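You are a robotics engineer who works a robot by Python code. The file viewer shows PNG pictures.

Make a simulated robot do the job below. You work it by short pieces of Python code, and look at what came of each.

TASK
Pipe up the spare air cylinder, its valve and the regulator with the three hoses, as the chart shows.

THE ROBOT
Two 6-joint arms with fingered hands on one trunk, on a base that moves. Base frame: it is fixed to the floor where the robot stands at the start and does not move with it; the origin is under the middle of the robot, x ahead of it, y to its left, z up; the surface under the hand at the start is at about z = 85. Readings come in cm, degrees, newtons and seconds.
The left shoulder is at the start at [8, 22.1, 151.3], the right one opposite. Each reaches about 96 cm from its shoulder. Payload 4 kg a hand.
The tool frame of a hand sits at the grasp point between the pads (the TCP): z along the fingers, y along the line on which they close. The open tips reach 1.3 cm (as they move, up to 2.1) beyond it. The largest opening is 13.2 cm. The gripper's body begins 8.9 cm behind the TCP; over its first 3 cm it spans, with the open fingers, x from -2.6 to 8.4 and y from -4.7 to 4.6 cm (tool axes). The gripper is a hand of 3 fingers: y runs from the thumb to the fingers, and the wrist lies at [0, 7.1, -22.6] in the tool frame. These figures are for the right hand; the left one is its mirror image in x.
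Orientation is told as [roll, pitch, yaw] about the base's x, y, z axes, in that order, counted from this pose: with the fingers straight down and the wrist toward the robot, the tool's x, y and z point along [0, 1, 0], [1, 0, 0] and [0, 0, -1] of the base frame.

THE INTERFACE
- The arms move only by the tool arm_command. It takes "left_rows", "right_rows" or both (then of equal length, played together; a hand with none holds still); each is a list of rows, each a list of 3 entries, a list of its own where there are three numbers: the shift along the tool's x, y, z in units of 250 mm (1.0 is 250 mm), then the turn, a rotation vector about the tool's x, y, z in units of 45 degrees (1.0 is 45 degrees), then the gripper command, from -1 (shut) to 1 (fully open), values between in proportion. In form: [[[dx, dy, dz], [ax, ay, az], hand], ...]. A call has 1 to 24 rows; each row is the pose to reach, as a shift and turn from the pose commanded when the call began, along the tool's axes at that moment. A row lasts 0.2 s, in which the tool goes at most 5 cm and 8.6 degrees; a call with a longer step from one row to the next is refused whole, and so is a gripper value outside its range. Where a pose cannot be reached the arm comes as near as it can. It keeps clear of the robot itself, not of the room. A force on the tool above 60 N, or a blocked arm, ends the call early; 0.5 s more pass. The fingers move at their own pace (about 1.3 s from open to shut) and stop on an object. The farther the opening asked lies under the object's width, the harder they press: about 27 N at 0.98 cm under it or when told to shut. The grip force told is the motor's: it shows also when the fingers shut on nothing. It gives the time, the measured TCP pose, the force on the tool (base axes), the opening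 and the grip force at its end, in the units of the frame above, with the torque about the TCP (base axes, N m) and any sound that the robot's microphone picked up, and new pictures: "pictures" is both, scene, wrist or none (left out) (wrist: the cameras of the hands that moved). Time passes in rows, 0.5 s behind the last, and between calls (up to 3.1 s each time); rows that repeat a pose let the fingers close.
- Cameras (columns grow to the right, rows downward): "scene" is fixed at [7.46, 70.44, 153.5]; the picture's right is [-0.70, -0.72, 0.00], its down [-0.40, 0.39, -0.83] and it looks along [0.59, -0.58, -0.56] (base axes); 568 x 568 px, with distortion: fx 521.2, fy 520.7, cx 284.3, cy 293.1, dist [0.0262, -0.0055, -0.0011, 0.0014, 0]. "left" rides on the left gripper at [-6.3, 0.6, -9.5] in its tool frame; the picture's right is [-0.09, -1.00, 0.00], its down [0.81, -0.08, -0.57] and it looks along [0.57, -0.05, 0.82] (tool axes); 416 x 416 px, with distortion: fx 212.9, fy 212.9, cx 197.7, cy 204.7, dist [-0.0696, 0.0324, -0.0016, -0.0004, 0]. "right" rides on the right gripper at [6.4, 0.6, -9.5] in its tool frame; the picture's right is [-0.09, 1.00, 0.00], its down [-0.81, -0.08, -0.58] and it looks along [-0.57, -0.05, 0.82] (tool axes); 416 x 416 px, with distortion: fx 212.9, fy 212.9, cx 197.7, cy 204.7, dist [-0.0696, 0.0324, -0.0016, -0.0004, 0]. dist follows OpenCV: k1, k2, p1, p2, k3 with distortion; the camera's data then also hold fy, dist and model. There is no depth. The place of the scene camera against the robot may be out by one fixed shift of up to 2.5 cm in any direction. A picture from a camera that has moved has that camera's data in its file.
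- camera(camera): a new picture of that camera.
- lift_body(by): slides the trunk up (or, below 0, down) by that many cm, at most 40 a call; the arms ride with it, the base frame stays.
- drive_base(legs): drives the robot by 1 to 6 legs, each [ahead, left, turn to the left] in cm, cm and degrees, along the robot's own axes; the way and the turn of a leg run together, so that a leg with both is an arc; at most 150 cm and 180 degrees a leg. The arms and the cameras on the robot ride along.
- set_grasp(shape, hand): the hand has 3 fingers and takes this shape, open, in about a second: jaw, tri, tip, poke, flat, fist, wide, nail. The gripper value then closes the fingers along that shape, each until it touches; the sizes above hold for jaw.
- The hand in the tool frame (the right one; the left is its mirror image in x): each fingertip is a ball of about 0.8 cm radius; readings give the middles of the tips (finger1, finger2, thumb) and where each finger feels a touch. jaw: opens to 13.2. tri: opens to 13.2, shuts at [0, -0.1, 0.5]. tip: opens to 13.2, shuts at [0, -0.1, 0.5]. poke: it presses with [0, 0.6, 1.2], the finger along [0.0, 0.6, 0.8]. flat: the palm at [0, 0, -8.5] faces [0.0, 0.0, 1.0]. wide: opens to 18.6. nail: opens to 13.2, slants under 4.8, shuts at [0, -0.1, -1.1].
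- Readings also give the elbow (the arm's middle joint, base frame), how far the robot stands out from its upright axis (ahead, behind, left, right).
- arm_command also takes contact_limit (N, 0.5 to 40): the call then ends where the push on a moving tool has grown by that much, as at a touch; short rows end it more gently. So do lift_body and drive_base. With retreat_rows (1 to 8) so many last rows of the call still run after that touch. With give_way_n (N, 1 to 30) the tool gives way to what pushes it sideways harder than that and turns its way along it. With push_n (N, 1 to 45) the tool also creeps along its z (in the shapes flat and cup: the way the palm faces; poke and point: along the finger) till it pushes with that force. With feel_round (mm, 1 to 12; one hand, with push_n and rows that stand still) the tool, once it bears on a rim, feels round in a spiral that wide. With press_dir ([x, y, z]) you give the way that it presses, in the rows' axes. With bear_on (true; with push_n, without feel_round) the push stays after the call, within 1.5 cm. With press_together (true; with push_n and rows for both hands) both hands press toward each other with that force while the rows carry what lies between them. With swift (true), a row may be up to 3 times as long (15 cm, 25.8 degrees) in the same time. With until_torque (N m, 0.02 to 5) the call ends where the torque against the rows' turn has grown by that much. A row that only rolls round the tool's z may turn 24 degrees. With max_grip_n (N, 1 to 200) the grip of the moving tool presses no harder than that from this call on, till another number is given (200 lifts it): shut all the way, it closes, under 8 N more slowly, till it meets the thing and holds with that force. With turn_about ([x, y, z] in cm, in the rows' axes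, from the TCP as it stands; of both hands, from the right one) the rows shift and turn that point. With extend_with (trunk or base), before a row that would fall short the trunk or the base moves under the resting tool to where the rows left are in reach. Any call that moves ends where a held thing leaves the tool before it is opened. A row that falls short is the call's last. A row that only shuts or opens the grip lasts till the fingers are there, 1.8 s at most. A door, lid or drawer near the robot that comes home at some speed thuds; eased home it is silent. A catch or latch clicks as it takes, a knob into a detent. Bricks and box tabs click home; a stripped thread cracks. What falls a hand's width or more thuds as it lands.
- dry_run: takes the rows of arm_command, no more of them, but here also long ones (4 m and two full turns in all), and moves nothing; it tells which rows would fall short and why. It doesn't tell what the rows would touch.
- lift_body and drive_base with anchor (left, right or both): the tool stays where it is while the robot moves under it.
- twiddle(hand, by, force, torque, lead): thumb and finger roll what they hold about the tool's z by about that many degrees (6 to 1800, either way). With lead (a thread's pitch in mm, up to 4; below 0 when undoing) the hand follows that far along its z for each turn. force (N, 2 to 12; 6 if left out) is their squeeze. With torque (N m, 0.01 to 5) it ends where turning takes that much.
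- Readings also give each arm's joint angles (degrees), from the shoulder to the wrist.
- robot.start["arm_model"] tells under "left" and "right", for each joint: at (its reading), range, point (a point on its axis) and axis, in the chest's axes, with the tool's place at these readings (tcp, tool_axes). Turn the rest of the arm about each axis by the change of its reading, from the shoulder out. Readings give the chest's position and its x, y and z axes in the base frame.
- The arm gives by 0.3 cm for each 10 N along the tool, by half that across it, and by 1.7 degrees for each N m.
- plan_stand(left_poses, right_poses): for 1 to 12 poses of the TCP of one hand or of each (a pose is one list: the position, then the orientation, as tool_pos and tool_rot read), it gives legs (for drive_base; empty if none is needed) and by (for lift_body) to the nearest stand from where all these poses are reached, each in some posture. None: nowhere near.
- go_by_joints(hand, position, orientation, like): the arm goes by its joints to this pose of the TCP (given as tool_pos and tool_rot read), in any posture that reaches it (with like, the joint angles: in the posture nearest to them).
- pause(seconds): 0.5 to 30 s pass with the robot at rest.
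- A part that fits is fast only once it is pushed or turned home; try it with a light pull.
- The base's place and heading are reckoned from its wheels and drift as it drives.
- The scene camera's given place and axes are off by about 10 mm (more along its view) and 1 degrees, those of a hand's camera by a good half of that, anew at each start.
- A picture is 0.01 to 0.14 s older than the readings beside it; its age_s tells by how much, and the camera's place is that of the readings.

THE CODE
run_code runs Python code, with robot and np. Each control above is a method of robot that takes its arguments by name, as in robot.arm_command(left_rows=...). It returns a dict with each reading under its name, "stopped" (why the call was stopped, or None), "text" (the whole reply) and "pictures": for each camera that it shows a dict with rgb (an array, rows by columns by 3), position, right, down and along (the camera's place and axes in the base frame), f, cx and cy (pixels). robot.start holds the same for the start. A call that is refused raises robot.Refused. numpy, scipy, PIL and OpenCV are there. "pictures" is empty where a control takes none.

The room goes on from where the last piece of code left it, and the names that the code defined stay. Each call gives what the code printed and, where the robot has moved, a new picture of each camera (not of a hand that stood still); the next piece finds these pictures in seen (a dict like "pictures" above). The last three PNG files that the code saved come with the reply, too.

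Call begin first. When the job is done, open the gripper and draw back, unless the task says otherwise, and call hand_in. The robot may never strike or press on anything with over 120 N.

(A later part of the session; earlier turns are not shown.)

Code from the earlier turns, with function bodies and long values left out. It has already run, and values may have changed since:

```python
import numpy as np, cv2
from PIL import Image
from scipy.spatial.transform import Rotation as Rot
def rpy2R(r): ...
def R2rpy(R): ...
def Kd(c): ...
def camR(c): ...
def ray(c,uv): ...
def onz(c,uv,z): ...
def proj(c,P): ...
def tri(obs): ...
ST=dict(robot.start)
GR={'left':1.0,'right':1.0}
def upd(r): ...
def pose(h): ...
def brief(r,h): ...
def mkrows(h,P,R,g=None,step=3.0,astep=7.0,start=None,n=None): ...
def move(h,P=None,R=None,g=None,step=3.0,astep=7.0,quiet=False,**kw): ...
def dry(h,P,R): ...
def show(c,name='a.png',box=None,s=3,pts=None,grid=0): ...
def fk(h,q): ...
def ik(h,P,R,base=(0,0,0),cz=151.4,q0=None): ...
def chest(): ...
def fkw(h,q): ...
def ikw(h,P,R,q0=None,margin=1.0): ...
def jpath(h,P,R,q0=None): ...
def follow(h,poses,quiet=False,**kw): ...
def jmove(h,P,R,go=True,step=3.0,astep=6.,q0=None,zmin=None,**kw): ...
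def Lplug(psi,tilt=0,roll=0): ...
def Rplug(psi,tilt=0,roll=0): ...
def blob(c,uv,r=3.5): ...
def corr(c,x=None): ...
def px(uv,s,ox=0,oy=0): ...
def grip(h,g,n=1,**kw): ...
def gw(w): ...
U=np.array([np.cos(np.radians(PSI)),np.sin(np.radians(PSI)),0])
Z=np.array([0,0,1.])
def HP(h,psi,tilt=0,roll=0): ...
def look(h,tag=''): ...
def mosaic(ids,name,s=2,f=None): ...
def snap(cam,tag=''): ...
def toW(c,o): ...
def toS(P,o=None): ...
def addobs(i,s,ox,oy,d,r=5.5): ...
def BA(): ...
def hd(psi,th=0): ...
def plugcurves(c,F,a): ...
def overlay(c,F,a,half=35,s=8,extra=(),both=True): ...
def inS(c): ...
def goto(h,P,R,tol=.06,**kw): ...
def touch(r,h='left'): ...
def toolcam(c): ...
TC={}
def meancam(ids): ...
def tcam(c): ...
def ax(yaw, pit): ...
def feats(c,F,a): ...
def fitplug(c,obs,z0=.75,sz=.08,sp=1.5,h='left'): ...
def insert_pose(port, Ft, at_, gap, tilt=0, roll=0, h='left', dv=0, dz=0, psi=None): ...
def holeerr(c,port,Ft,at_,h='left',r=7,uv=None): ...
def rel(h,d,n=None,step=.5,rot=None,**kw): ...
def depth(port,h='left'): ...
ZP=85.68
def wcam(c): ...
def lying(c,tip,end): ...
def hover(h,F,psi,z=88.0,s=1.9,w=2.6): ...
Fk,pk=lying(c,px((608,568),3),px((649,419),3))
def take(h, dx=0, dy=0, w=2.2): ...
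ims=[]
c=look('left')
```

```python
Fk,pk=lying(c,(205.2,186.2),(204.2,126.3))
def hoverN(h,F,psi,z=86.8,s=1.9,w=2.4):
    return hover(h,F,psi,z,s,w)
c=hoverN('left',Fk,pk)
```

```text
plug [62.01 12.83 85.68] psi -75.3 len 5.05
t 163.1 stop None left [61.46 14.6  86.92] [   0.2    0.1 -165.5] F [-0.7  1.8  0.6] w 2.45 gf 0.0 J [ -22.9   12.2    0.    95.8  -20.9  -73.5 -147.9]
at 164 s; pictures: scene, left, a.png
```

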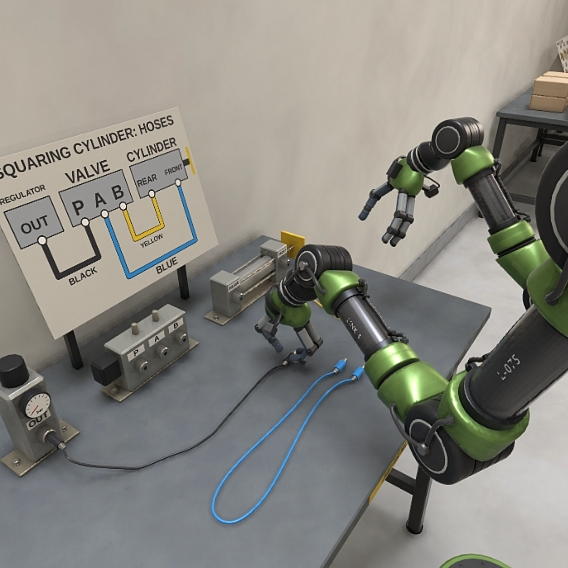

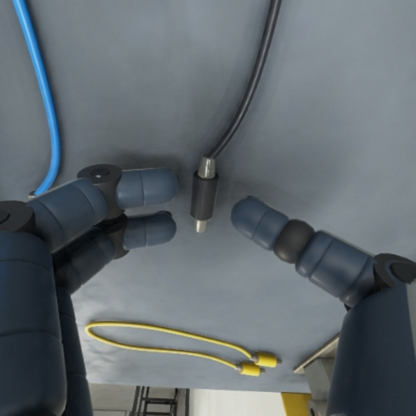

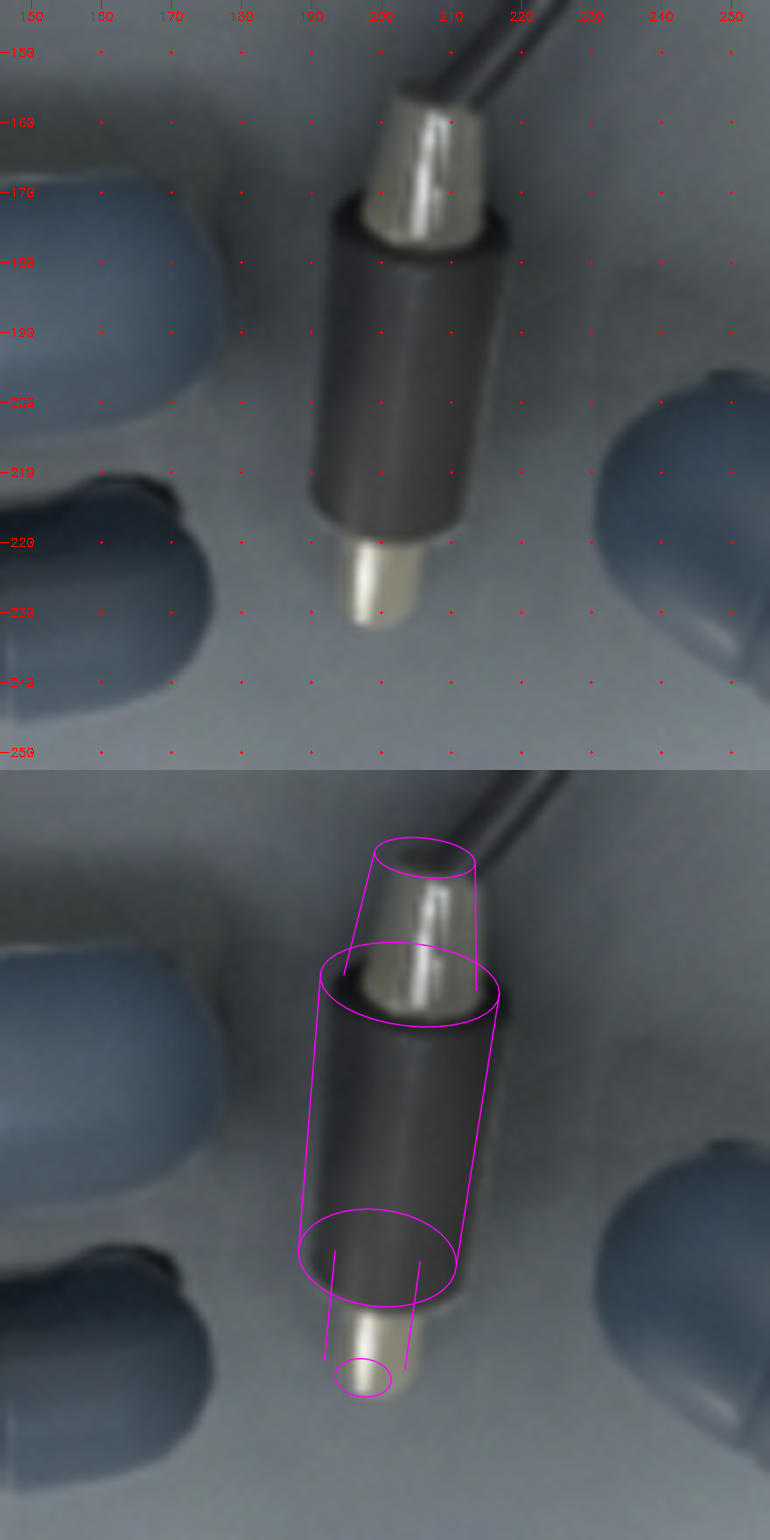

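```python
def still(h,n,**kw): return upd(robot.arm_command(**{h+'_rows':[[[0,0,0],[0,0,0],GR[h]]]*n},**kw))
def crop(c,s=6): return show(c,None,(160,160,250,280),s=s,grid=10)
h='left';p,R=pose(h);a=R[:,0];l=np.cross(Z,a);P=p+a*.08+l*.05;P[2]=85.5
move(h,P,R,step=.5,quiet=True,contact_limit=5)
p,R=pose(h);r=move(h,p-[0,0,1.0],R,step=.15,contact_limit=3)
r=still(h,5,push_n=3);brief(r,h);touch(r,h);ims=[crop(snap(h))]
GR[h]=-1
r=still(h,8,push_n=3,max_grip_n=5);brief(r,h);touch(r,h);ims.append(crop(snap(h)))
p,R=pose(h);r=move(h,p+[0,0,.8],R,step=.8);touch(r,h);ims.append(crop(snap(h)))
Image.fromarray(np.hstack(ims)).save('a.png')
```

```text
t 166.7 stop stopped in row 7 (left hand): the force on the tool changed by as much as was asked; the commanded pose now lies on the row's line, as far along as the tool got left [61.54 14.57 84.82] [   0.3    0.1 -165.4] F [-0.2  1.   1.4] w 2.47 gf 0.1 J [ -22.9   11.8    0.    93.   -21.3  -70.4 -146.6]
t 167.8 stop None left [61.51 14.51 84.86] [   0.3    0.2 -165.4] F [0.  2.1 4. ] w 2.38 gf 0.0 J [ -23.    11.9    0.    92.9  -21.4  -70.3 -146.5]
['left_mean force: [-0.18, 0.75, 2.76]', 'left_ft_torque: [0.01, -0.07, 0.01]', 'left_fingertips: [[-1.18, 2.03, -1.14], [1.19, 2.05, -1.04], [0.01, -2.13, -1.28]]', 'left_touch: [-, -, [-0.26, -1.87, -0.05]]']
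t 170.3 stop None left [61.48 14.4  84.64] [   0.3    0.2 -165.5] F [0.7 0.3 3.9] w 1.02 gf 4.9 J [ -23.    11.9    0.    92.7  -21.3  -70.2 -146.5]
['left_mean force: [0.44, 0.07, 2.25]', 'left_ft_torque: [0.03, 0.0, 0.01]', 'left_fingertips: [[-1.12, 1.35, -1.08], [1.19, 1.44, -1.07], [0.02, -1.3, -1.27]]', 'left_touch: [[-0.84, 0.74, -0.95], [1.08, 0.79, -0.92], [-0.11, -0.76, -0.68]]']
t 171.0 stop None left [61.53 14.47 85.46] [   0.3    0.1 -165.5] F [-0.5  1.1 -0.5] w 1.01 gf 5.0 J [ -22.9   12.     0.    93.6  -21.1  -71.2 -147. ]
['left_ft_torque: [0.01, -0.02, 0.02]', 'left_fingertips: [[-1.12, 1.35, -1.08], [1.19, 1.44, -1.07], [0.02, -1.26, -1.2]]', 'left_touch: [[-0.85, 0.72, -1.02], [1.11, 0.67, -0.98], [0.06, -0.64, -0.98]]']
at 171 s; pictures: scene, left, a.png
```

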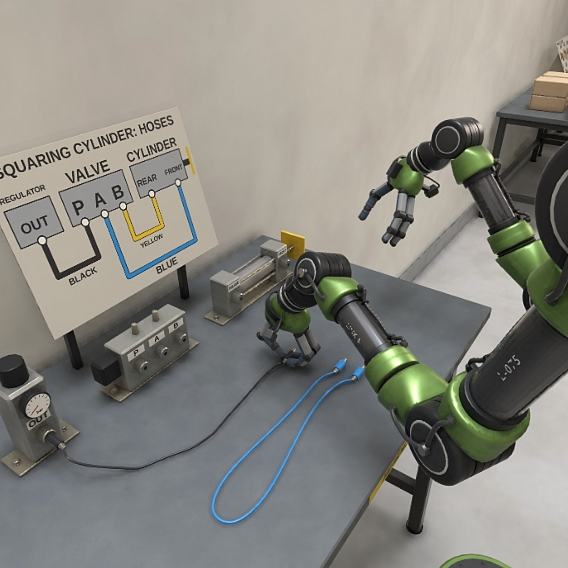

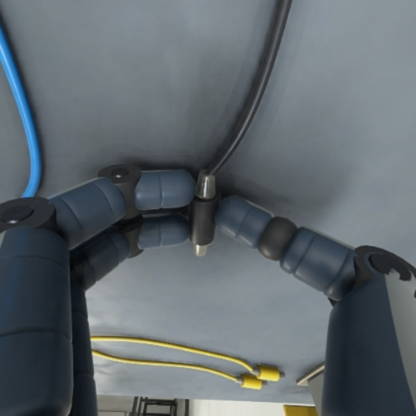

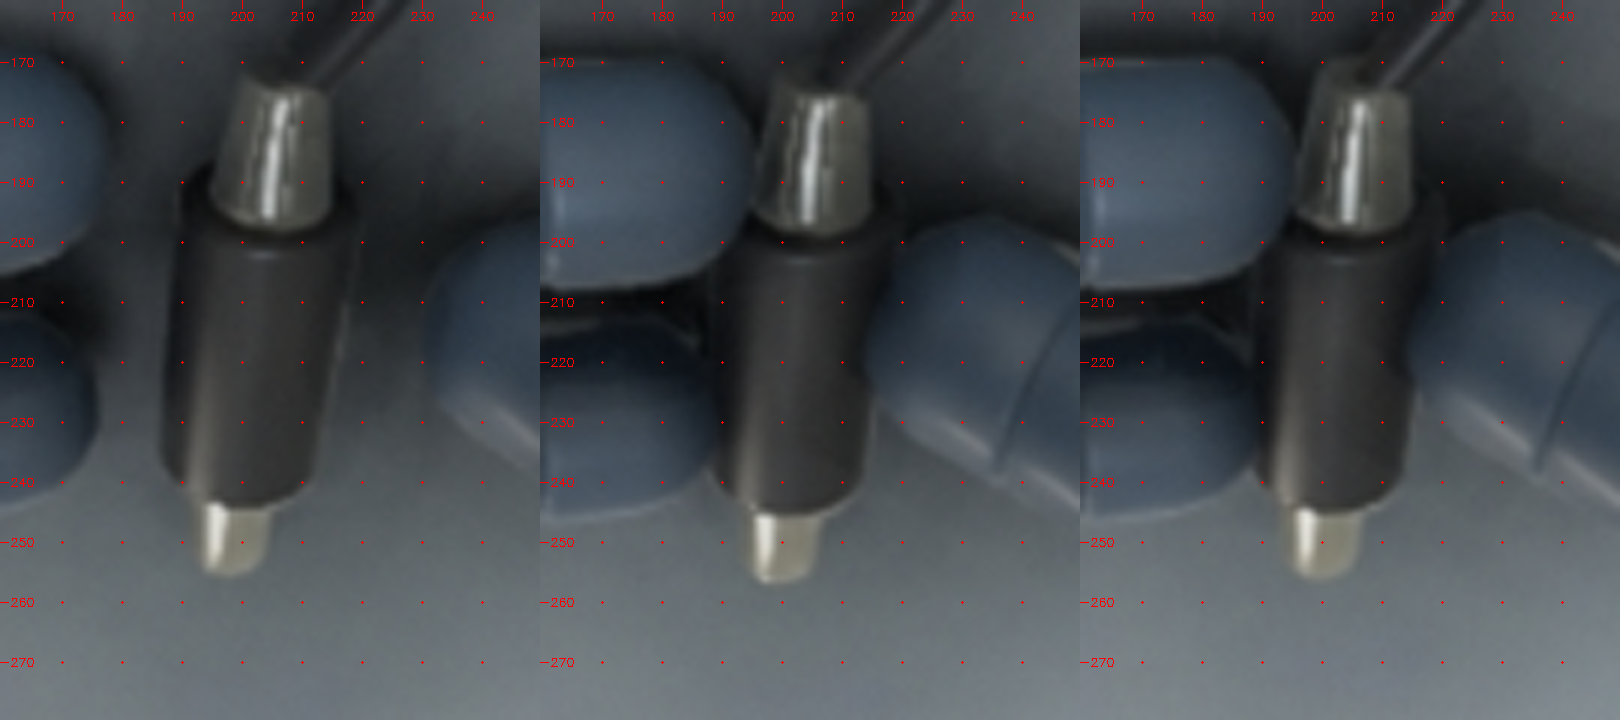

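```python
ims=[]
for f in(10,14):
    r=still(h,6,max_grip_n=f);brief(r,h);touch(r,h);ims.append(crop(snap(h)))
r=upd(robot.pause(seconds=3));brief(r,h);touch(r,h);ims.append(crop(snap(h)))
Image.fromarray(np.hstack(ims)).save('a.png')
```

```text
t 172.3 stop None left [61.54 14.47 85.48] [   0.3    0.1 -165.5] F [-0.1  0.3 -0.5] w 0.92 gf 7.2 J [ -22.9   12.1    0.    93.6  -21.1  -71.3 -147. ]
['left_mean force: [0.03, 0.03, -0.16]', 'left_ft_torque: [-0.01, 0.01, 0.01]', 'left_fingertips: [[-1.12, 1.35, -1.08], [1.26, 1.24, -1.13], [0.06, -1.24, -1.3]]', 'left_touch: [[-0.82, 0.73, -1.03], [1.04, 0.72, -1.03], [-0.05, -0.6, -1.17]]']
t 173.6 stop None left [61.54 14.47 85.48] [   0.3    0.1 -165.5] F [-0.5 -0.6 -0.3] w 0.91 gf 10.1 J [ -22.9   12.1    0.    93.6  -21.1  -71.2 -147. ]
['left_mean force: [0.18, 0.22, -0.26]', 'left_ft_torque: [-0.01, -0.03, 0.03]', 'left_fingertips: [[-1.12, 1.35, -1.08], [1.26, 1.24, -1.13], [0.06, -1.24, -1.3]]', 'left_touch: [[-0.81, 0.73, -1.03], [1.07, 0.72, -1.03], [-0.09, -0.6, -1.13]]']
t 176.6 stop None left [61.54 14.47 85.48] [   0.3    0.1 -165.5] F [0.6 0.6 0.2] w 0.9 gf 9.9 J [ -22.9   12.1    0.    93.6  -21.1  -71.2 -147. ]
['left_mean force: [0.0, 0.2, -0.23]', 'left_ft_torque: [-0.01, -0.03, 0.0]', 'left_fingertips: [[-1.18, 1.23, -1.14], [1.26, 1.24, -1.13], [0.06, -1.24, -1.3]]', 'left_touch: [[-0.79, 0.79, -1.0], [1.08, 0.7, -0.91], [0.06, -0.6, -1.11]]']
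at 177 s; pictures: scene, a.png
```

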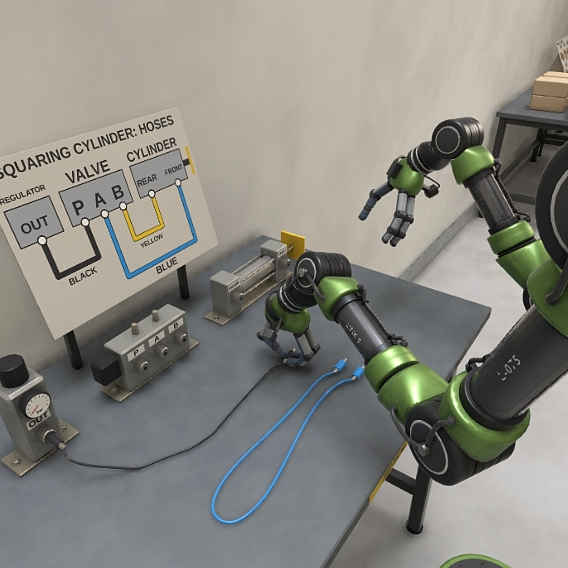

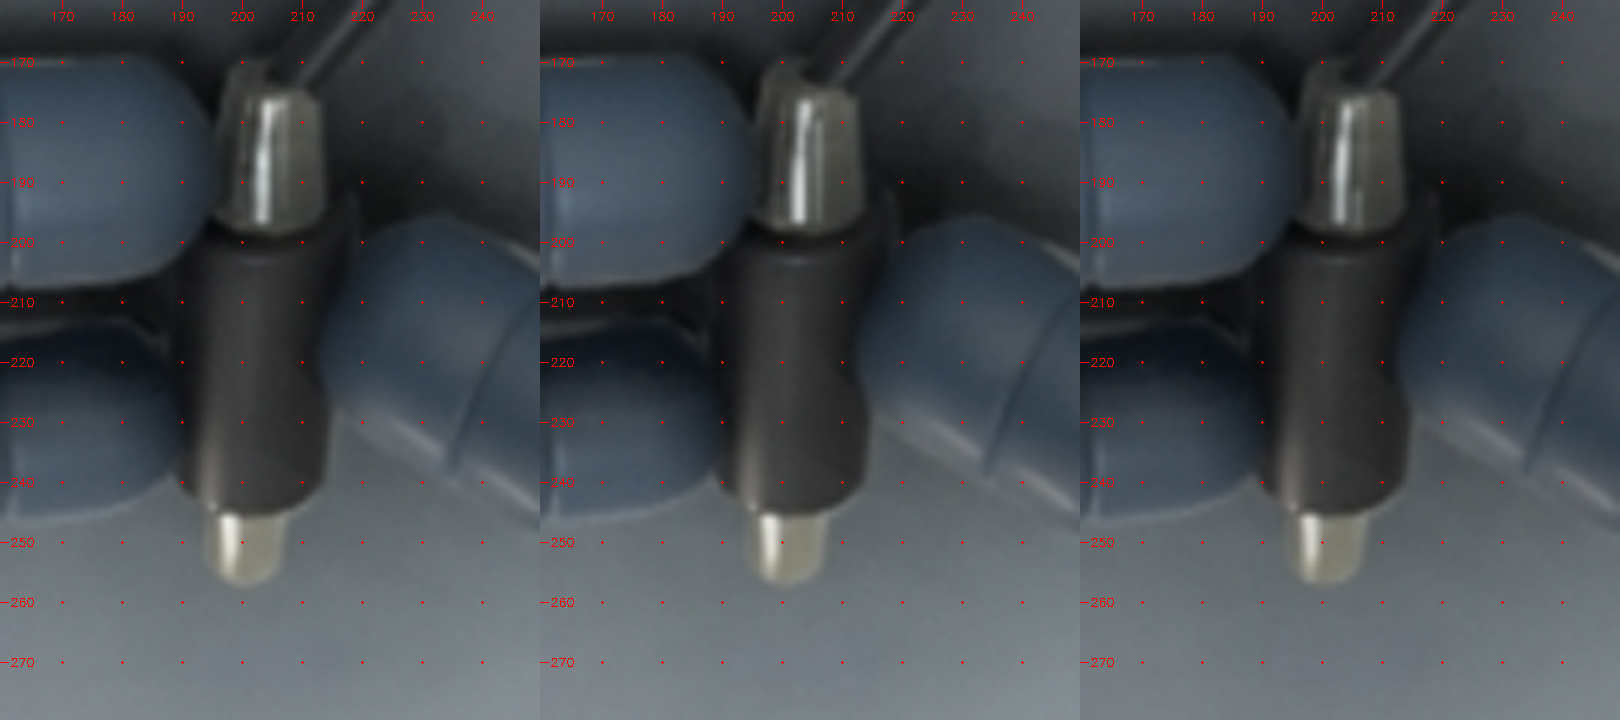

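```python
p,R=pose(h);move(h,p+[0,0,5],R,step=.8)
jmove('left',[62,26,91.5],Lplug(-40,0),zmin=89.5,step=2,astep=5)
c=look(h)
Ft,at_=fitplug(tcam(c),dict(tip_v=257.4,tip_u=200.5,sf_v=245.6,sf_u=201.7,sr_v=201.5,sr_u=203.5,ce_v=175,sf_w=26),z0=-.92,sz=.06)
a=overlay(tcam(c),Ft,at_,half=50,s=7)
P,R=insert_pose('P',Ft,at_,3);print(P,R2rpy(R))
jmove('left',P-3*U+.5*Z,R,zmin=89,step=1.5,astep=5)
goto('left',P,R,step=1,tol=.15)
c=look('left');Image.fromarray(np.hstack([a,overlay(tcam(c),Ft,at_,half=50,s=7)])).save('a.png');e=holeerr(c,'P',Ft,at_)
for P_,R_ in [([70,18,93],Rplug(95,35)),([69,20,93],Rplug(90,40)),([70,16,95],Rplug(85,35))]: jmove('right',P_,R_,go=False)
```

```text
t 178.4 stop None left [61.43 14.56 90.53] [   0.3    0.1 -165.5] F [-1.1 -0.7 -0.3] w 0.9 gf 10.2 J [ -22.9   13.7    0.    99.9  -20.3  -78.6 -149.9]
t 180.6 stop None left [62.02 25.9  91.45] [   0.     0.1 -129.6] F [-0.1 -0.6 -0.4] w 0.87 gf 10.0 J [ -12.9   15.9    0.    98.6  -33.2  -90.3 -129.4]
fit [ 1.65 -0.17 -0.95 -3.94  0.48] res [ 0.39  0.29 -0.63 -0.35 -1.01  0.06  1.11  0.62 -0.49  0.32]
[68.39 37.38 89.57] [  0.48   0.02 -83.64]
t 183.5 stop None left [65.5  36.95 89.99] [  0.2  -0.5 -83.8] F [-0.4  0.5 -1.4] w 0.84 gf 9.7 J [  -1.7   28.     0.    77.9  -40.9 -103.6  -97.9]
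t 184.5 stop None left [68.37 37.25 89.52] [  0.6   0.2 -83.7] F [-0.2  0.6 -0.1] w 0.84 gf 10.1 J [  -1.8   32.6    0.    69.5  -41.  -100.3  -95.1]
uv [200.29 285.3 ] pred [201.44 286.43] hole-tip (U,V,Z) [ 3.04  0.06 -0.02] map [3.07 0.14 0.04]
q [ -18.71   25.74    0.     79.34   14.53  -55.92 -150.68] err 0.0 n 13 min [ 63.89 -14.85  93.  ] max [ 71.24  18.   103.94]
q [ -20.68   22.97    0.     81.64   11.97  -51.78 -141.81] err 0.0 n 14 min [ 63.89 -14.85  93.  ] max [ 70.83  20.   103.94]
q [ -18.94   22.64    0.     87.57    4.74  -59.34 -138.28] err 0.0 n 13 min [ 63.89 -14.85  95.  ] max [ 70.84  16.   103.94]
at 185 s; pictures: scene, left, a.png
```

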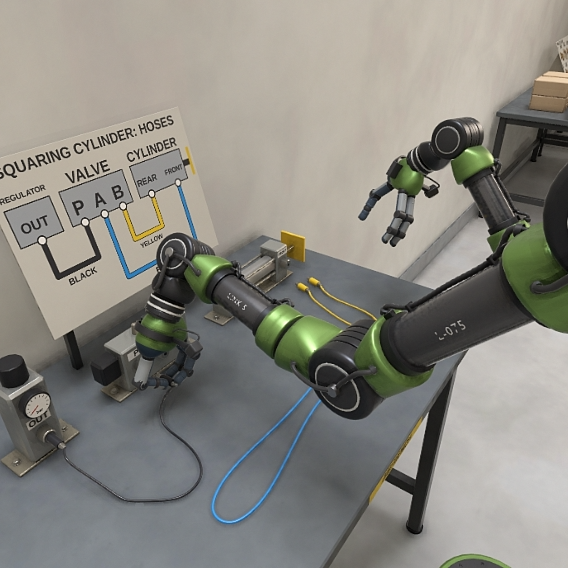

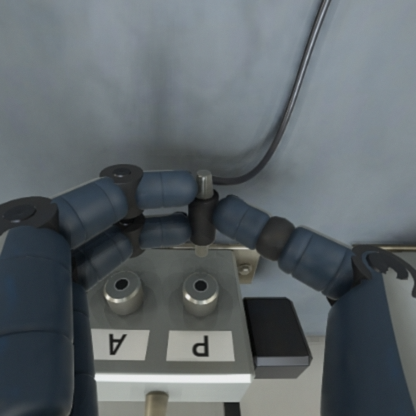

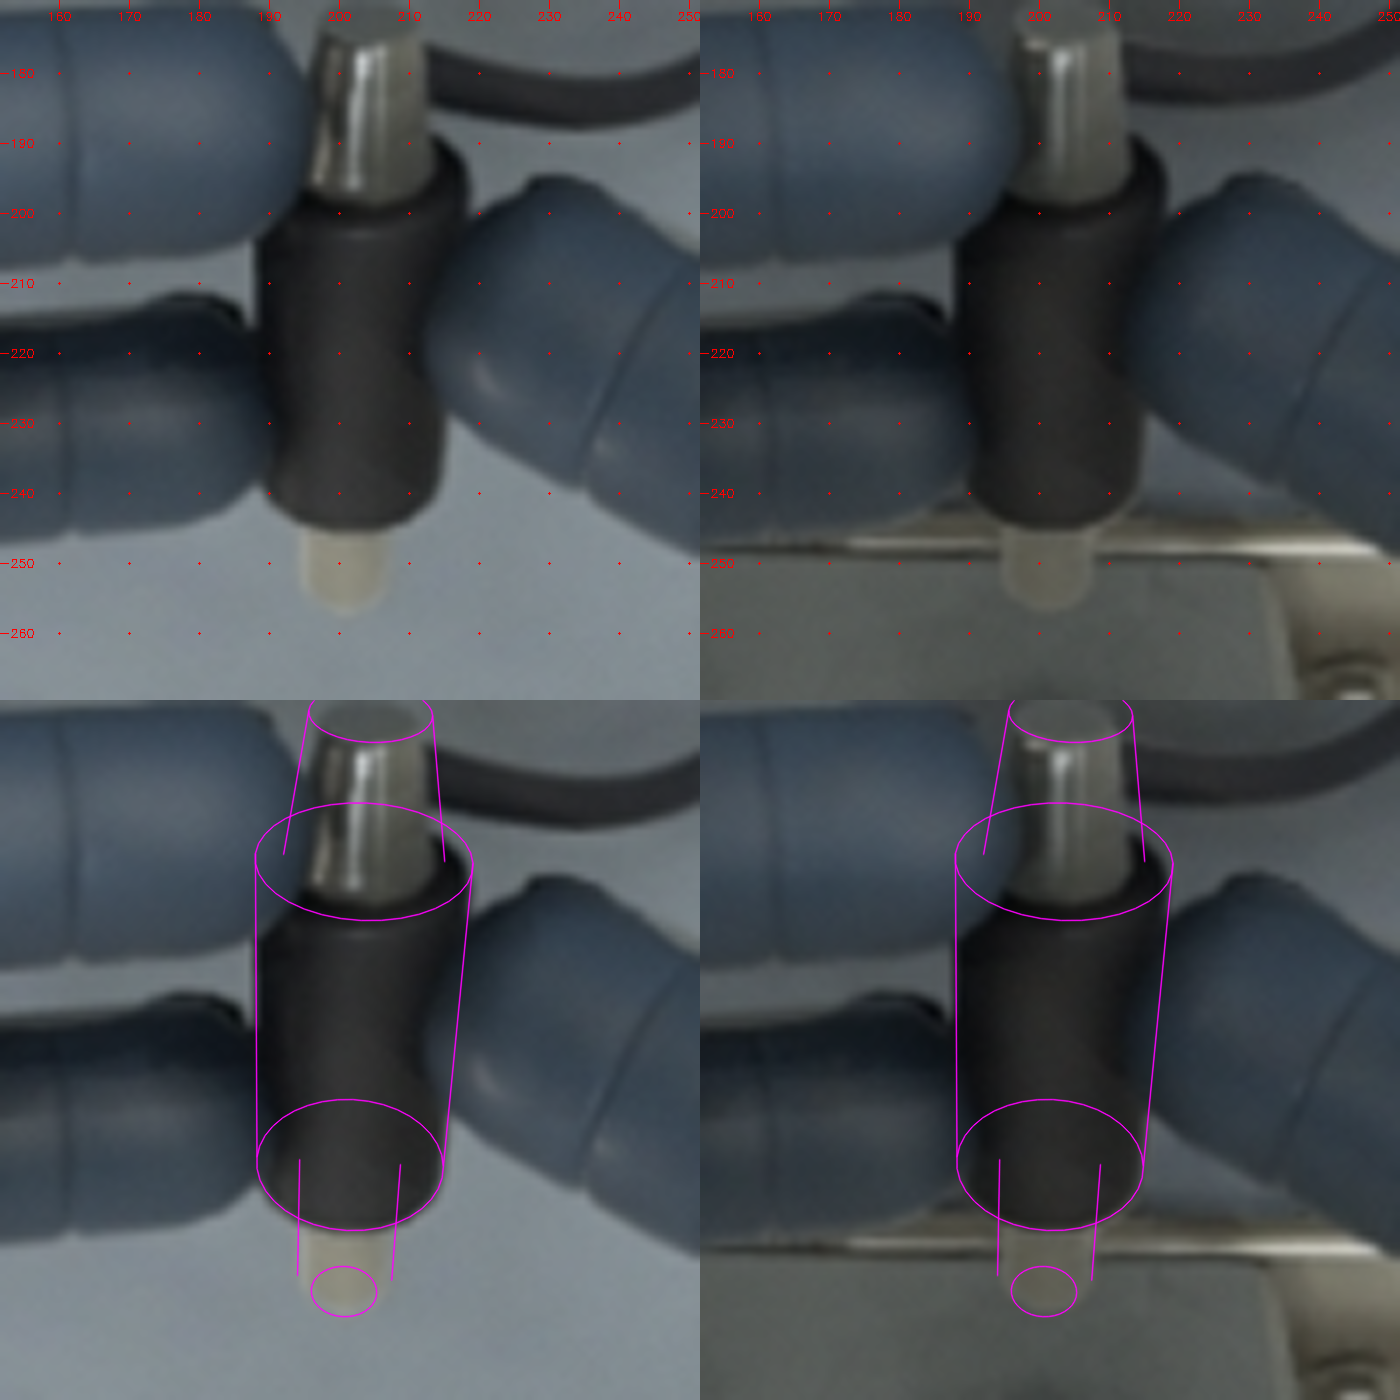

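```python
Ft,at_=fitplug(tcam(c),dict(tip_v=256.9,tip_u=200.9,sf_v=245.3,sf_u=201.7,sr_v=201.3,sr_u=203.0,ce_v=175,sf_w=26),z0=-.84,sz=.02,sp=1)
def approach(port,h='left',r=7.5):
    c=look(h);e=holeerr(c,port,Ft,at_,h,r);rel(h,[e[0]-1.6,e[1],e[2]])
    c=look(h);e=holeerr(c,port,Ft,at_,h,r);a=show(c,None,(170,200,230,300),s=8,grid=10)
    rel(h,[e[0]-.85,e[1],e[2]*.5])
    c=look(h);e=holeerr(c,port,Ft,at_,h,r);b=show(c,None,(170,200,230,300),s=8,grid=10)
    r=rel(h,[e[0]+.7,e[1]*.7,e[2]*.3],step=.1,contact_limit=3.5);r=upd(robot.pause(seconds=.6));touch(r,h);depth(port,h)
    d=show(snap(h),None,(170,200,230,300),s=8,grid=10)
    Image.fromarray(np.hstack([a,b,d])).save('a.png')
approach('P')
```

```text
fit [ 1.72 -0.18 -0.85 -4.49  0.1 ] res [ 0.53  0.15 -1.08 -0.19 -1.07  0.04  1.37  0.32 -0.27  0.1 ]
uv [200.19 285.47] pred [201.41 286.65] hole-tip (U,V,Z) [2.97 0.04 0.08] map [3.   0.12 0.14]
t 186.5 stop None left [69.7  37.59 89.55] [  0.7   0.2 -83.8] F [-0.2  0.3 -0.4] w 0.84 gf 9.7 J [ -1.5  35.    0.   65.5 -40.8 -99.  -94.3]
uv [198.69 271.28] pred [200.56 272.01] hole-tip (U,V,Z) [ 1.55 -0.09  0.04] map [1.57 0.02 0.07]
t 187.8 stop None left [70.46 37.71 89.55] [  0.8   0.3 -83.8] F [ 1.1 -0.2 -0.5] w 0.84 gf 9.5 J [ -1.6  36.4   0.   63.2 -40.7 -98.2 -93.6]
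uv [201.87 263.34] pred [201.12 264.55] hole-tip (U,V,Z) [0.8  0.07 0.04] map [0.84 0.03 0.09]
t 192.0 stop stopped in row 15 (left hand): the force on the tool changed by as much as was asked; the commanded pose now lies on the row's line, as far along as the tool got left [71.66 37.97 89.66] [  0.8   0.3 -83.8] F [-0.8 -0.4 -0.8] w 0.83 gf 13.4 J [ -1.4  38.9   0.   58.7 -40.6 -96.6 -92.4]
['left_mean force: [0.19, -0.01, -0.05]', 'left_ft_torque: [0.02, -0.01, -0.03]', 'left_fingertips: [[-1.18, 1.23, -1.14], [1.26, 1.24, -1.13], [0.04, -1.29, -1.15]]', 'left_touch: [[-0.74, 0.82, -0.89], [1.08, 0.63, -0.86], [0.12, -0.6, -0.96]]']
depth 0.37 V 0.0 Z 0.02
at 193 s; pictures: scene, left, a.png
```

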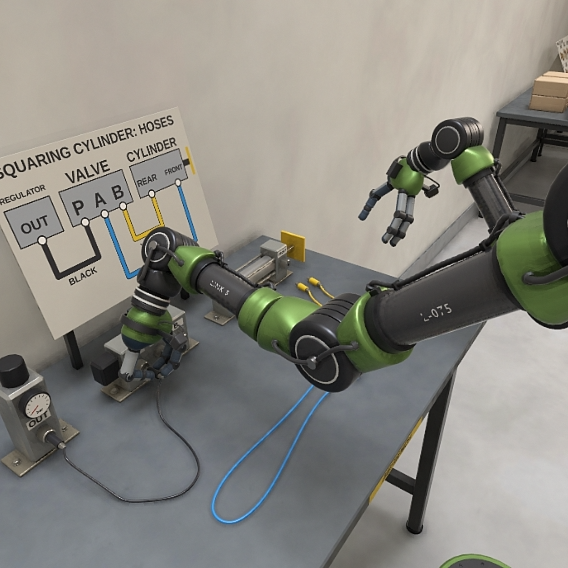

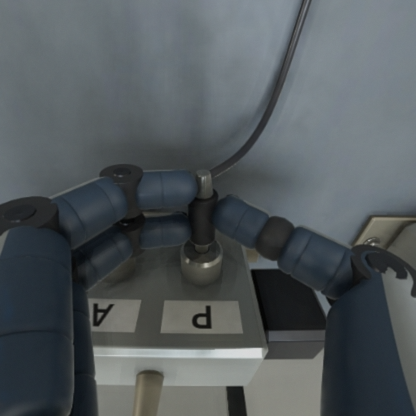

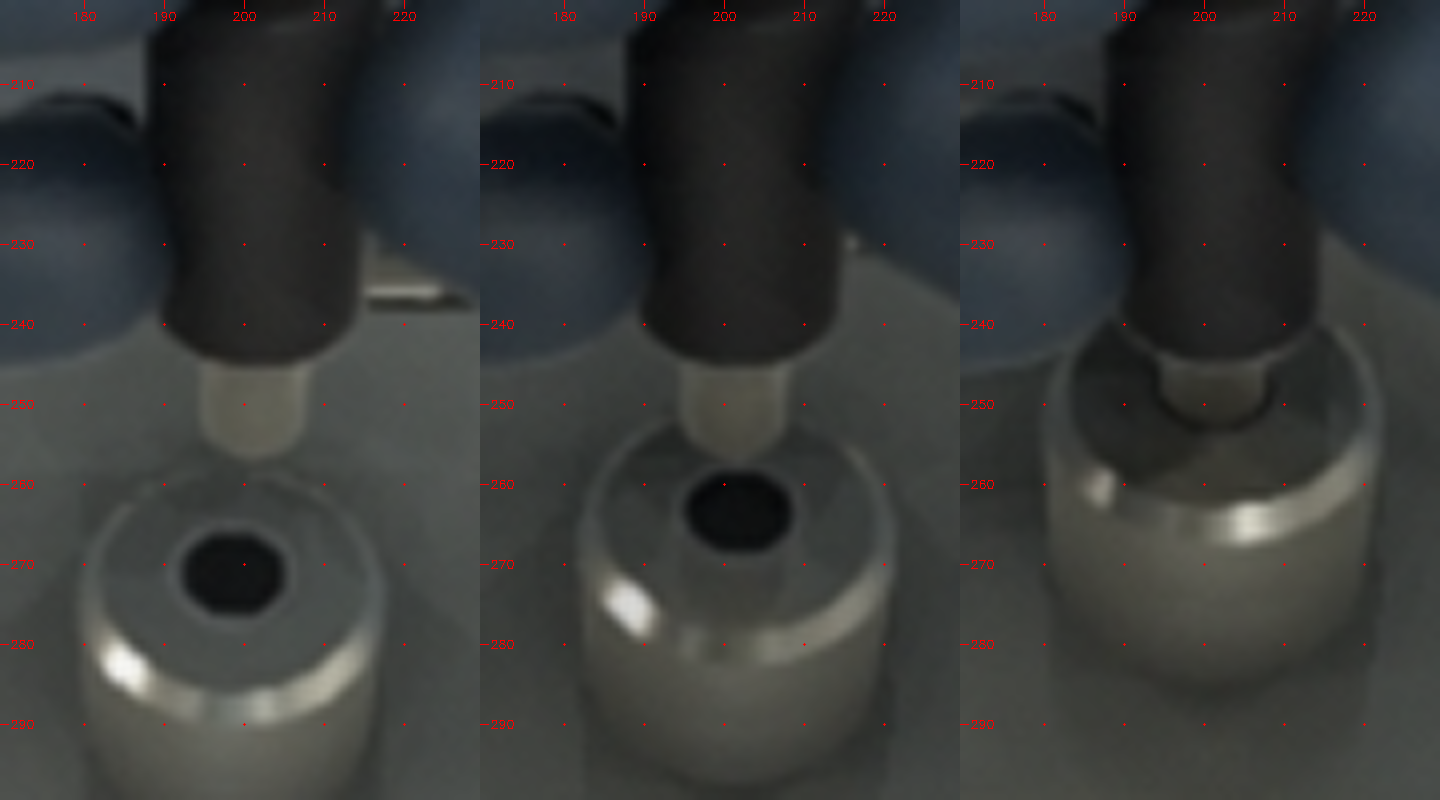

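```python
def rollabout(h,deg,**kw):
    p,R=pose(h);axp=p+R@Ft;a=R@at_;n=int(np.ceil(abs(deg)/2));rows=[]
    for i in range(1,n+1):
        Q=Rot.from_rotvec(a*np.radians(deg)*i/n).as_matrix()
        rows.append([list(R.T@(axp+Q@(p-axp)-p)/25),list(at_*deg*i/n/45),float(GR[h])])
    r=upd(robot.arm_command(**{h+'_rows':rows},**kw));brief(r,h);return r
r=rollabout(h,-10,contact_limit=6)
r=still(h,4,max_grip_n=26);brief(r,h);touch(r,h);depth('P');a=crop(snap(h))
r=rel(h,[1.6,0,0],step=.07,contact_limit=22);touch(r);depth('P');b=crop(snap(h))
Image.fromarray(np.hstack([a,b])).save('a.png')
```

```text
t 194.2 stop None left [71.78 37.88 89.6 ] [  1.5  -9.7 -84. ] F [-0.8 -1.4  0. ] w 0.77 gf 10.1 J [  2.2  38.3   0.   61.2 -30.6 -96.3 -95. ]
t 195.2 stop None left [71.77 37.88 89.59] [  1.5  -9.7 -84. ] F [-0.5 -0.7  0.4] w 0.73 gf 18.8 J [  2.2  38.3   0.   61.3 -30.6 -96.3 -95. ]
['left_mean force: [-0.16, -0.45, -0.52]', 'left_ft_torque: [-0.03, 0.0, 0.02]', 'left_fingertips: [[-1.18, 1.23, -1.14], [1.17, 1.27, -1.12], [-0.05, -1.07, -1.23]]', 'left_touch: [[-0.78, 0.78, -0.81], [1.12, 0.68, -0.95], [0.0, -0.47, -1.09]]']
depth 0.49 V 0.04 Z -0.09
t 200.1 stop None left [72.72 37.96 89.61] [  1.2  -9.5 -84. ] F [-16.   -2.5   2.7] w 0.74 gf 26.6 J [  2.3  41.1   0.   55.9 -30.5 -94.3 -94. ]
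['left_ft_torque: [0.07, -0.16, -0.08]', 'left_fingertips: [[-1.18, 1.23, -1.14], [1.17, 1.27, -1.12], [0.05, -0.99, -1.44]]', 'left_touch: [[-0.85, 0.76, -0.94], [1.11, 0.63, -1.01], [0.01, -0.48, -1.08]]', 'heard: snap']
depth 1.44 V -0.05 Z -0.08
at 200 s; pictures: scene, left, a.png
```

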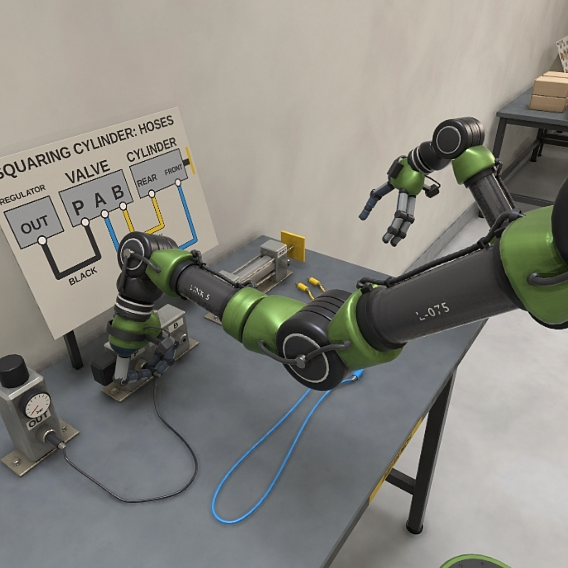

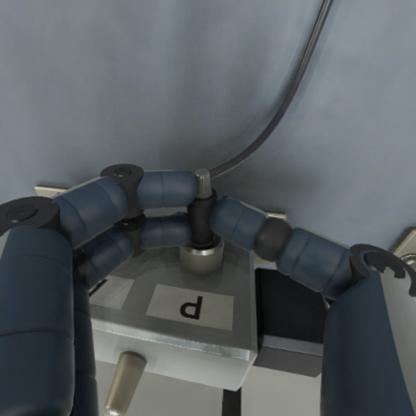

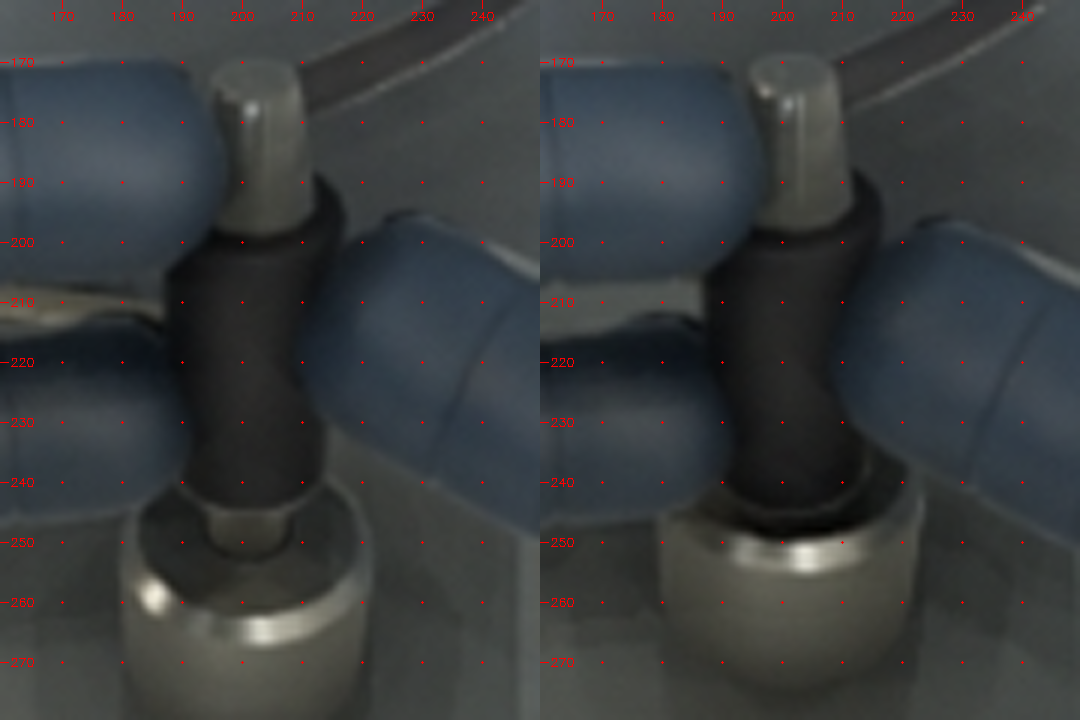

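```python
def fU(h):
    r=upd(robot.pause(seconds=.6));return np.array(r[h+'_mean force'])@U
def pulltest(port,h='left',k=24.):
    f=fU(h)
    for _ in range(4):
        if f>4: break
        rel(h,[max((f-5.5)/k,-.6),0,0],step=.12);f=fU(h);print('pull',round(f,1))
    depth(port,h);a=crop(snap(h))
    rel(h,[f/k,0,0],step=.12);return f,a
def letgo(h,w=2.6):
    r=grip(h,gw(w),n=2);brief(r,h)
    p,R=pose(h);move(h,p-R[:,2]*3-U*.8,R,step=.8,contact_limit=6)
    rel(h,[-4,0,2.5],step=1.5)
    return look(h)
f,a=pulltest('P')
if f>4:
    c=letgo(h);a=np.hstack([a,crop(c)])
Image.fromarray(a).save('a.png')
```

```text
t 202.0 stop None left [72.69 37.96 89.63] [  1.6  -9.5 -83.9] F [-4.9 -1.   0.6] w 0.73 gf 26.0 J [  2.3  40.3   0.   57.6 -30.6 -94.8 -94.2]
pull -4.0
t 203.7 stop None left [72.58 37.88 89.72] [  1.5  -9.5 -83.9] F [ 5.4 -0.1 -1.2] w 0.69 gf 25.8 J [  2.2  39.9   0.   58.7 -30.6 -95.3 -94.4]
pull 5.7
depth 1.28 V -0.1 Z 0.05
t 205.0 stop None left [72.58 37.89 89.71] [  1.5  -9.5 -84. ] F [ 2.  -1.1  0. ] w 0.69 gf 26.1 J [  2.3  40.1   0.   58.2 -30.5 -95.1 -94.4]
t 206.4 stop None left [72.55 38.06 89.72] [  1.5  -9.6 -83.9] F [0.1 0.1 0.3] w 2.65 gf 0.0 J [  2.3  40.2   0.   58.  -30.5 -95.  -94.3]
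t 208.1 stop None left [71.6  38.33 92.62] [  1.5  -9.6 -84. ] F [ 0.3 -0.2 -0.1] w 2.66 gf 0.0 J [  2.7  38.9   0.   65.1 -30.9 -99.9 -97.7]
t 209.5 stop None left [67.79 37.53 95.11] [  1.5  -9.5 -83.9] F [ 0.3  0.7 -0.7] w 2.66 gf 0.0 J [   2.5   33.     0.    79.8  -32.  -107.4 -102.1]
at 210 s; pictures: scene, left, a.png
```

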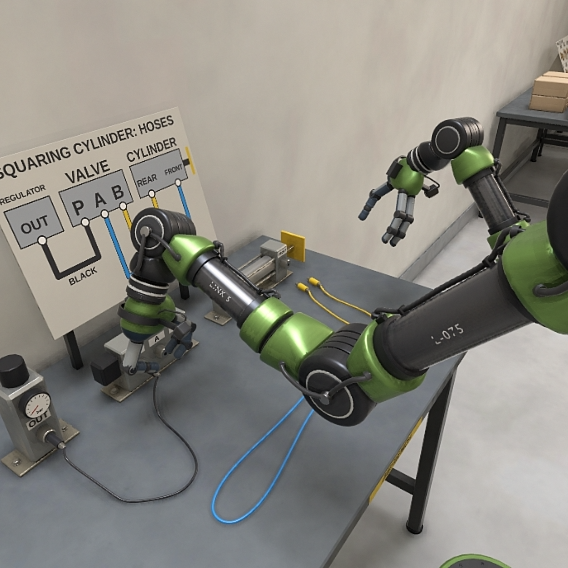

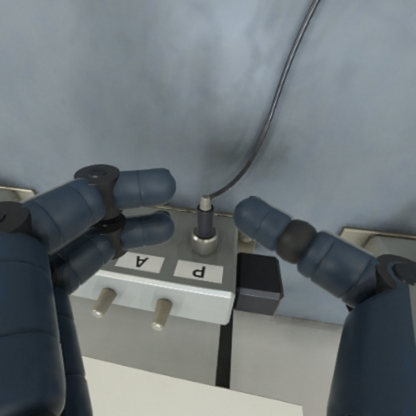

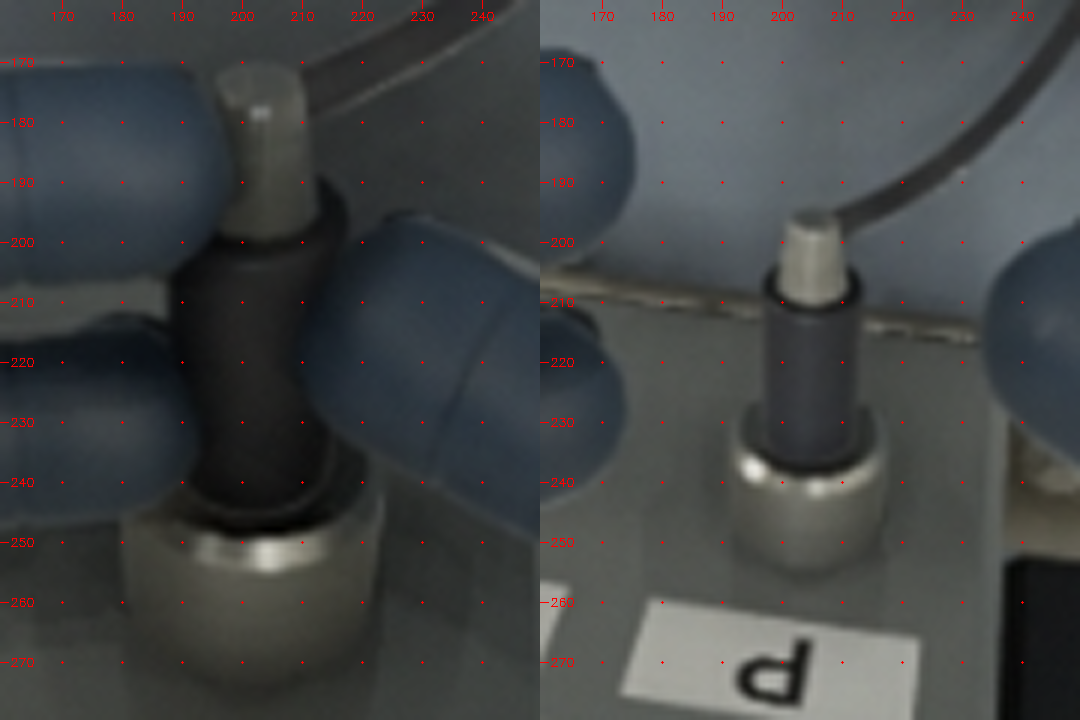

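```python
def onx(uv,x): 
    o,v=ray(TC['left'],uv);return o+v*(x-o[0])/v[0]
print('nail thumb joint',onx((275,238),0),onx((385,275),-1.1),'finger',onx((120,173),-2.25),onx((15,212),-2.3))
print('jaw thumb joint',onx((255,215),0),onx((345,255),-1.1),'finger',onx((140,165),-2.25),onx((65,210),-2.3))
GR['left']=1;upd(robot.set_grasp(shape='jaw',hand='left'));grip('left',gw(5),max_grip_n=8)
jmove('left',[58,22,97],Lplug(-45,0),zmin=93)
jmove('left',[53,10.5,94],Lplug(-79,0),zmin=92)
c=look('left');show(c,'a.png',(120,110,260,230),s=8,grid=10);print(c['id'],ST['left_elbow'])
```

```text
nail thumb joint [ 0.   -3.02 -2.54] [-1.1  -5.36 -5.03] finger [-2.25  3.07 -2.26] [-2.3   4.92 -4.79]
jaw thumb joint [ 0.   -2.49 -1.08] [-1.1  -4.5  -4.32] finger [-2.25  2.55 -1.52] [-2.3   3.79 -4.56]
t 215.3 stop None left [58.02 22.01 97.19] [   0.     0.1 -134.8] F [ 0.6 -0.1 -0.2] w 4.97 gf 0.1 J [ -18.3   14.     0.   111.6  -33.9  -99.7 -135.3]
t 217.1 stop None left [53.04 10.57 93.79] [   0.3    0.  -169.1] F [ 0.3  0.1 -0.1] w 4.97 gf 0.1 J [ -31.8    6.4    0.   115.8  -22.9  -88.5 -148.8]
67 [18.19, 23.12, 101.77]
at 218 s; pictures: scene, left, a.png
```

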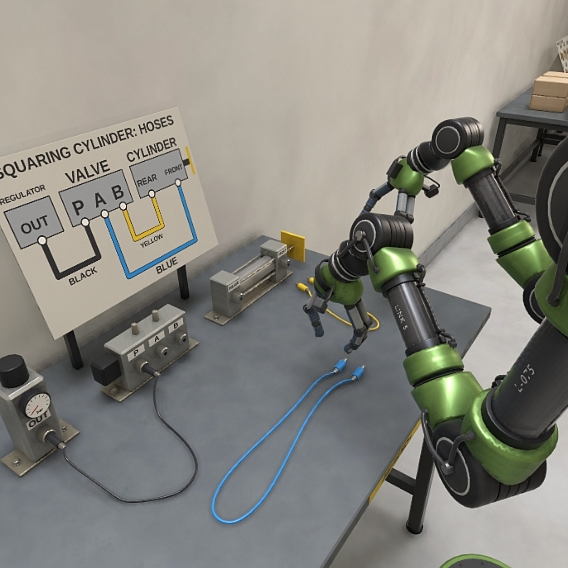

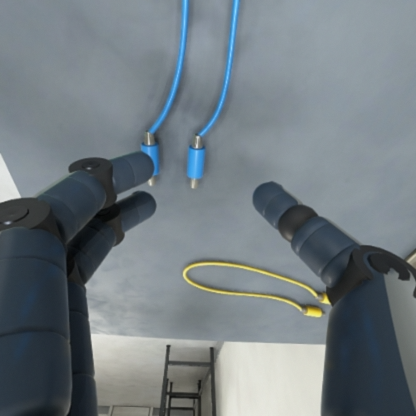

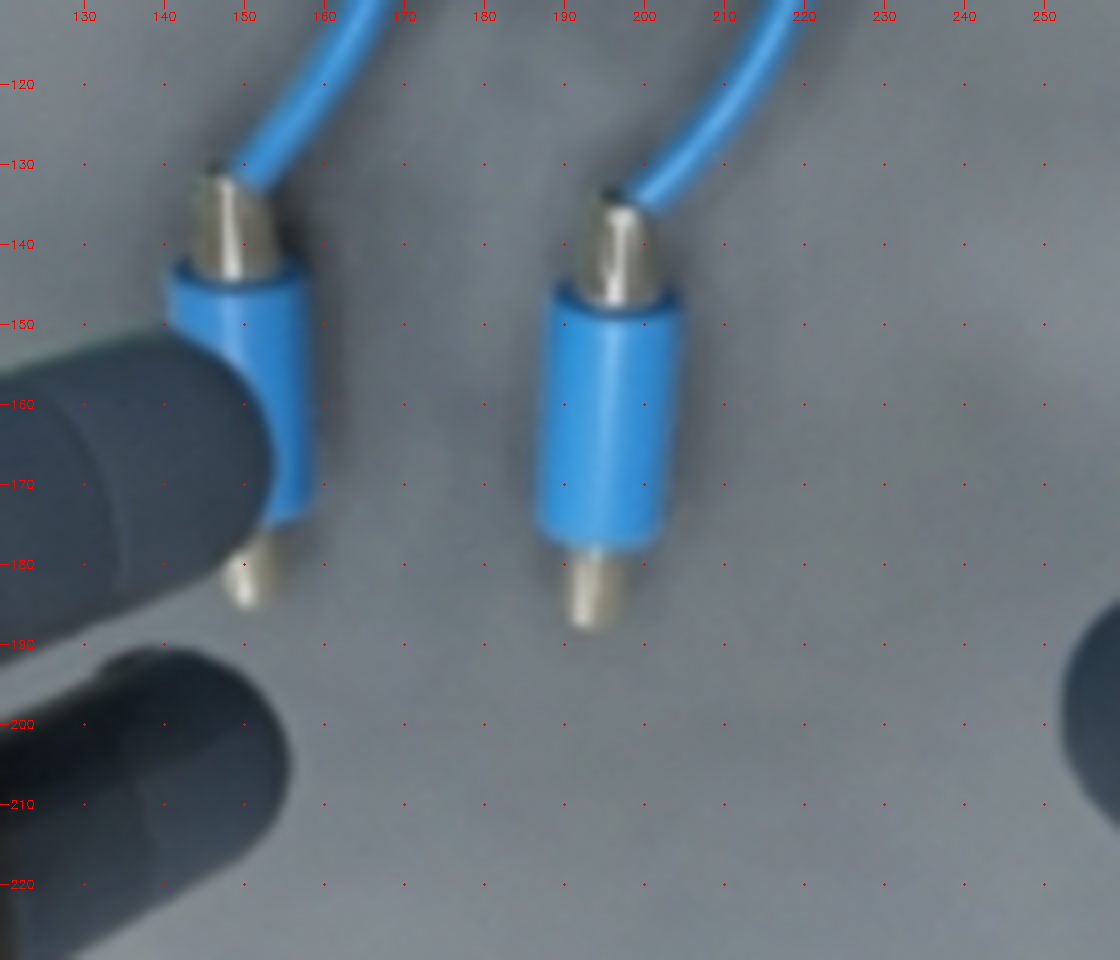

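```python
Fk,pk=lying(c,(193.3,188.2),(197.0,134.3));Fb2,pb2=lying(c,(150.8,185.6),(148.0,131.0))
GR['left']=1;upd(robot.set_grasp(shape='nail',hand='left'))
c=hover('left',Fk,pk,z=86.8,s=1.95,w=2.1)
```

```text
plug [53.34  7.52 85.68] psi -77.9 len 4.98
plug [49.51  6.69 85.68] psi -78.2 len 4.99
t 223.9 stop None left [52.93  9.41 86.81] [  -0.1    0.2 -167.7] F [ 0.   0.3 -0.3] w 2.06 gf 0.0 J [ -33.8    3.3    0.   106.9  -25.6  -78.8 -141.2]
at 224 s; pictures: scene, left, a.png
```

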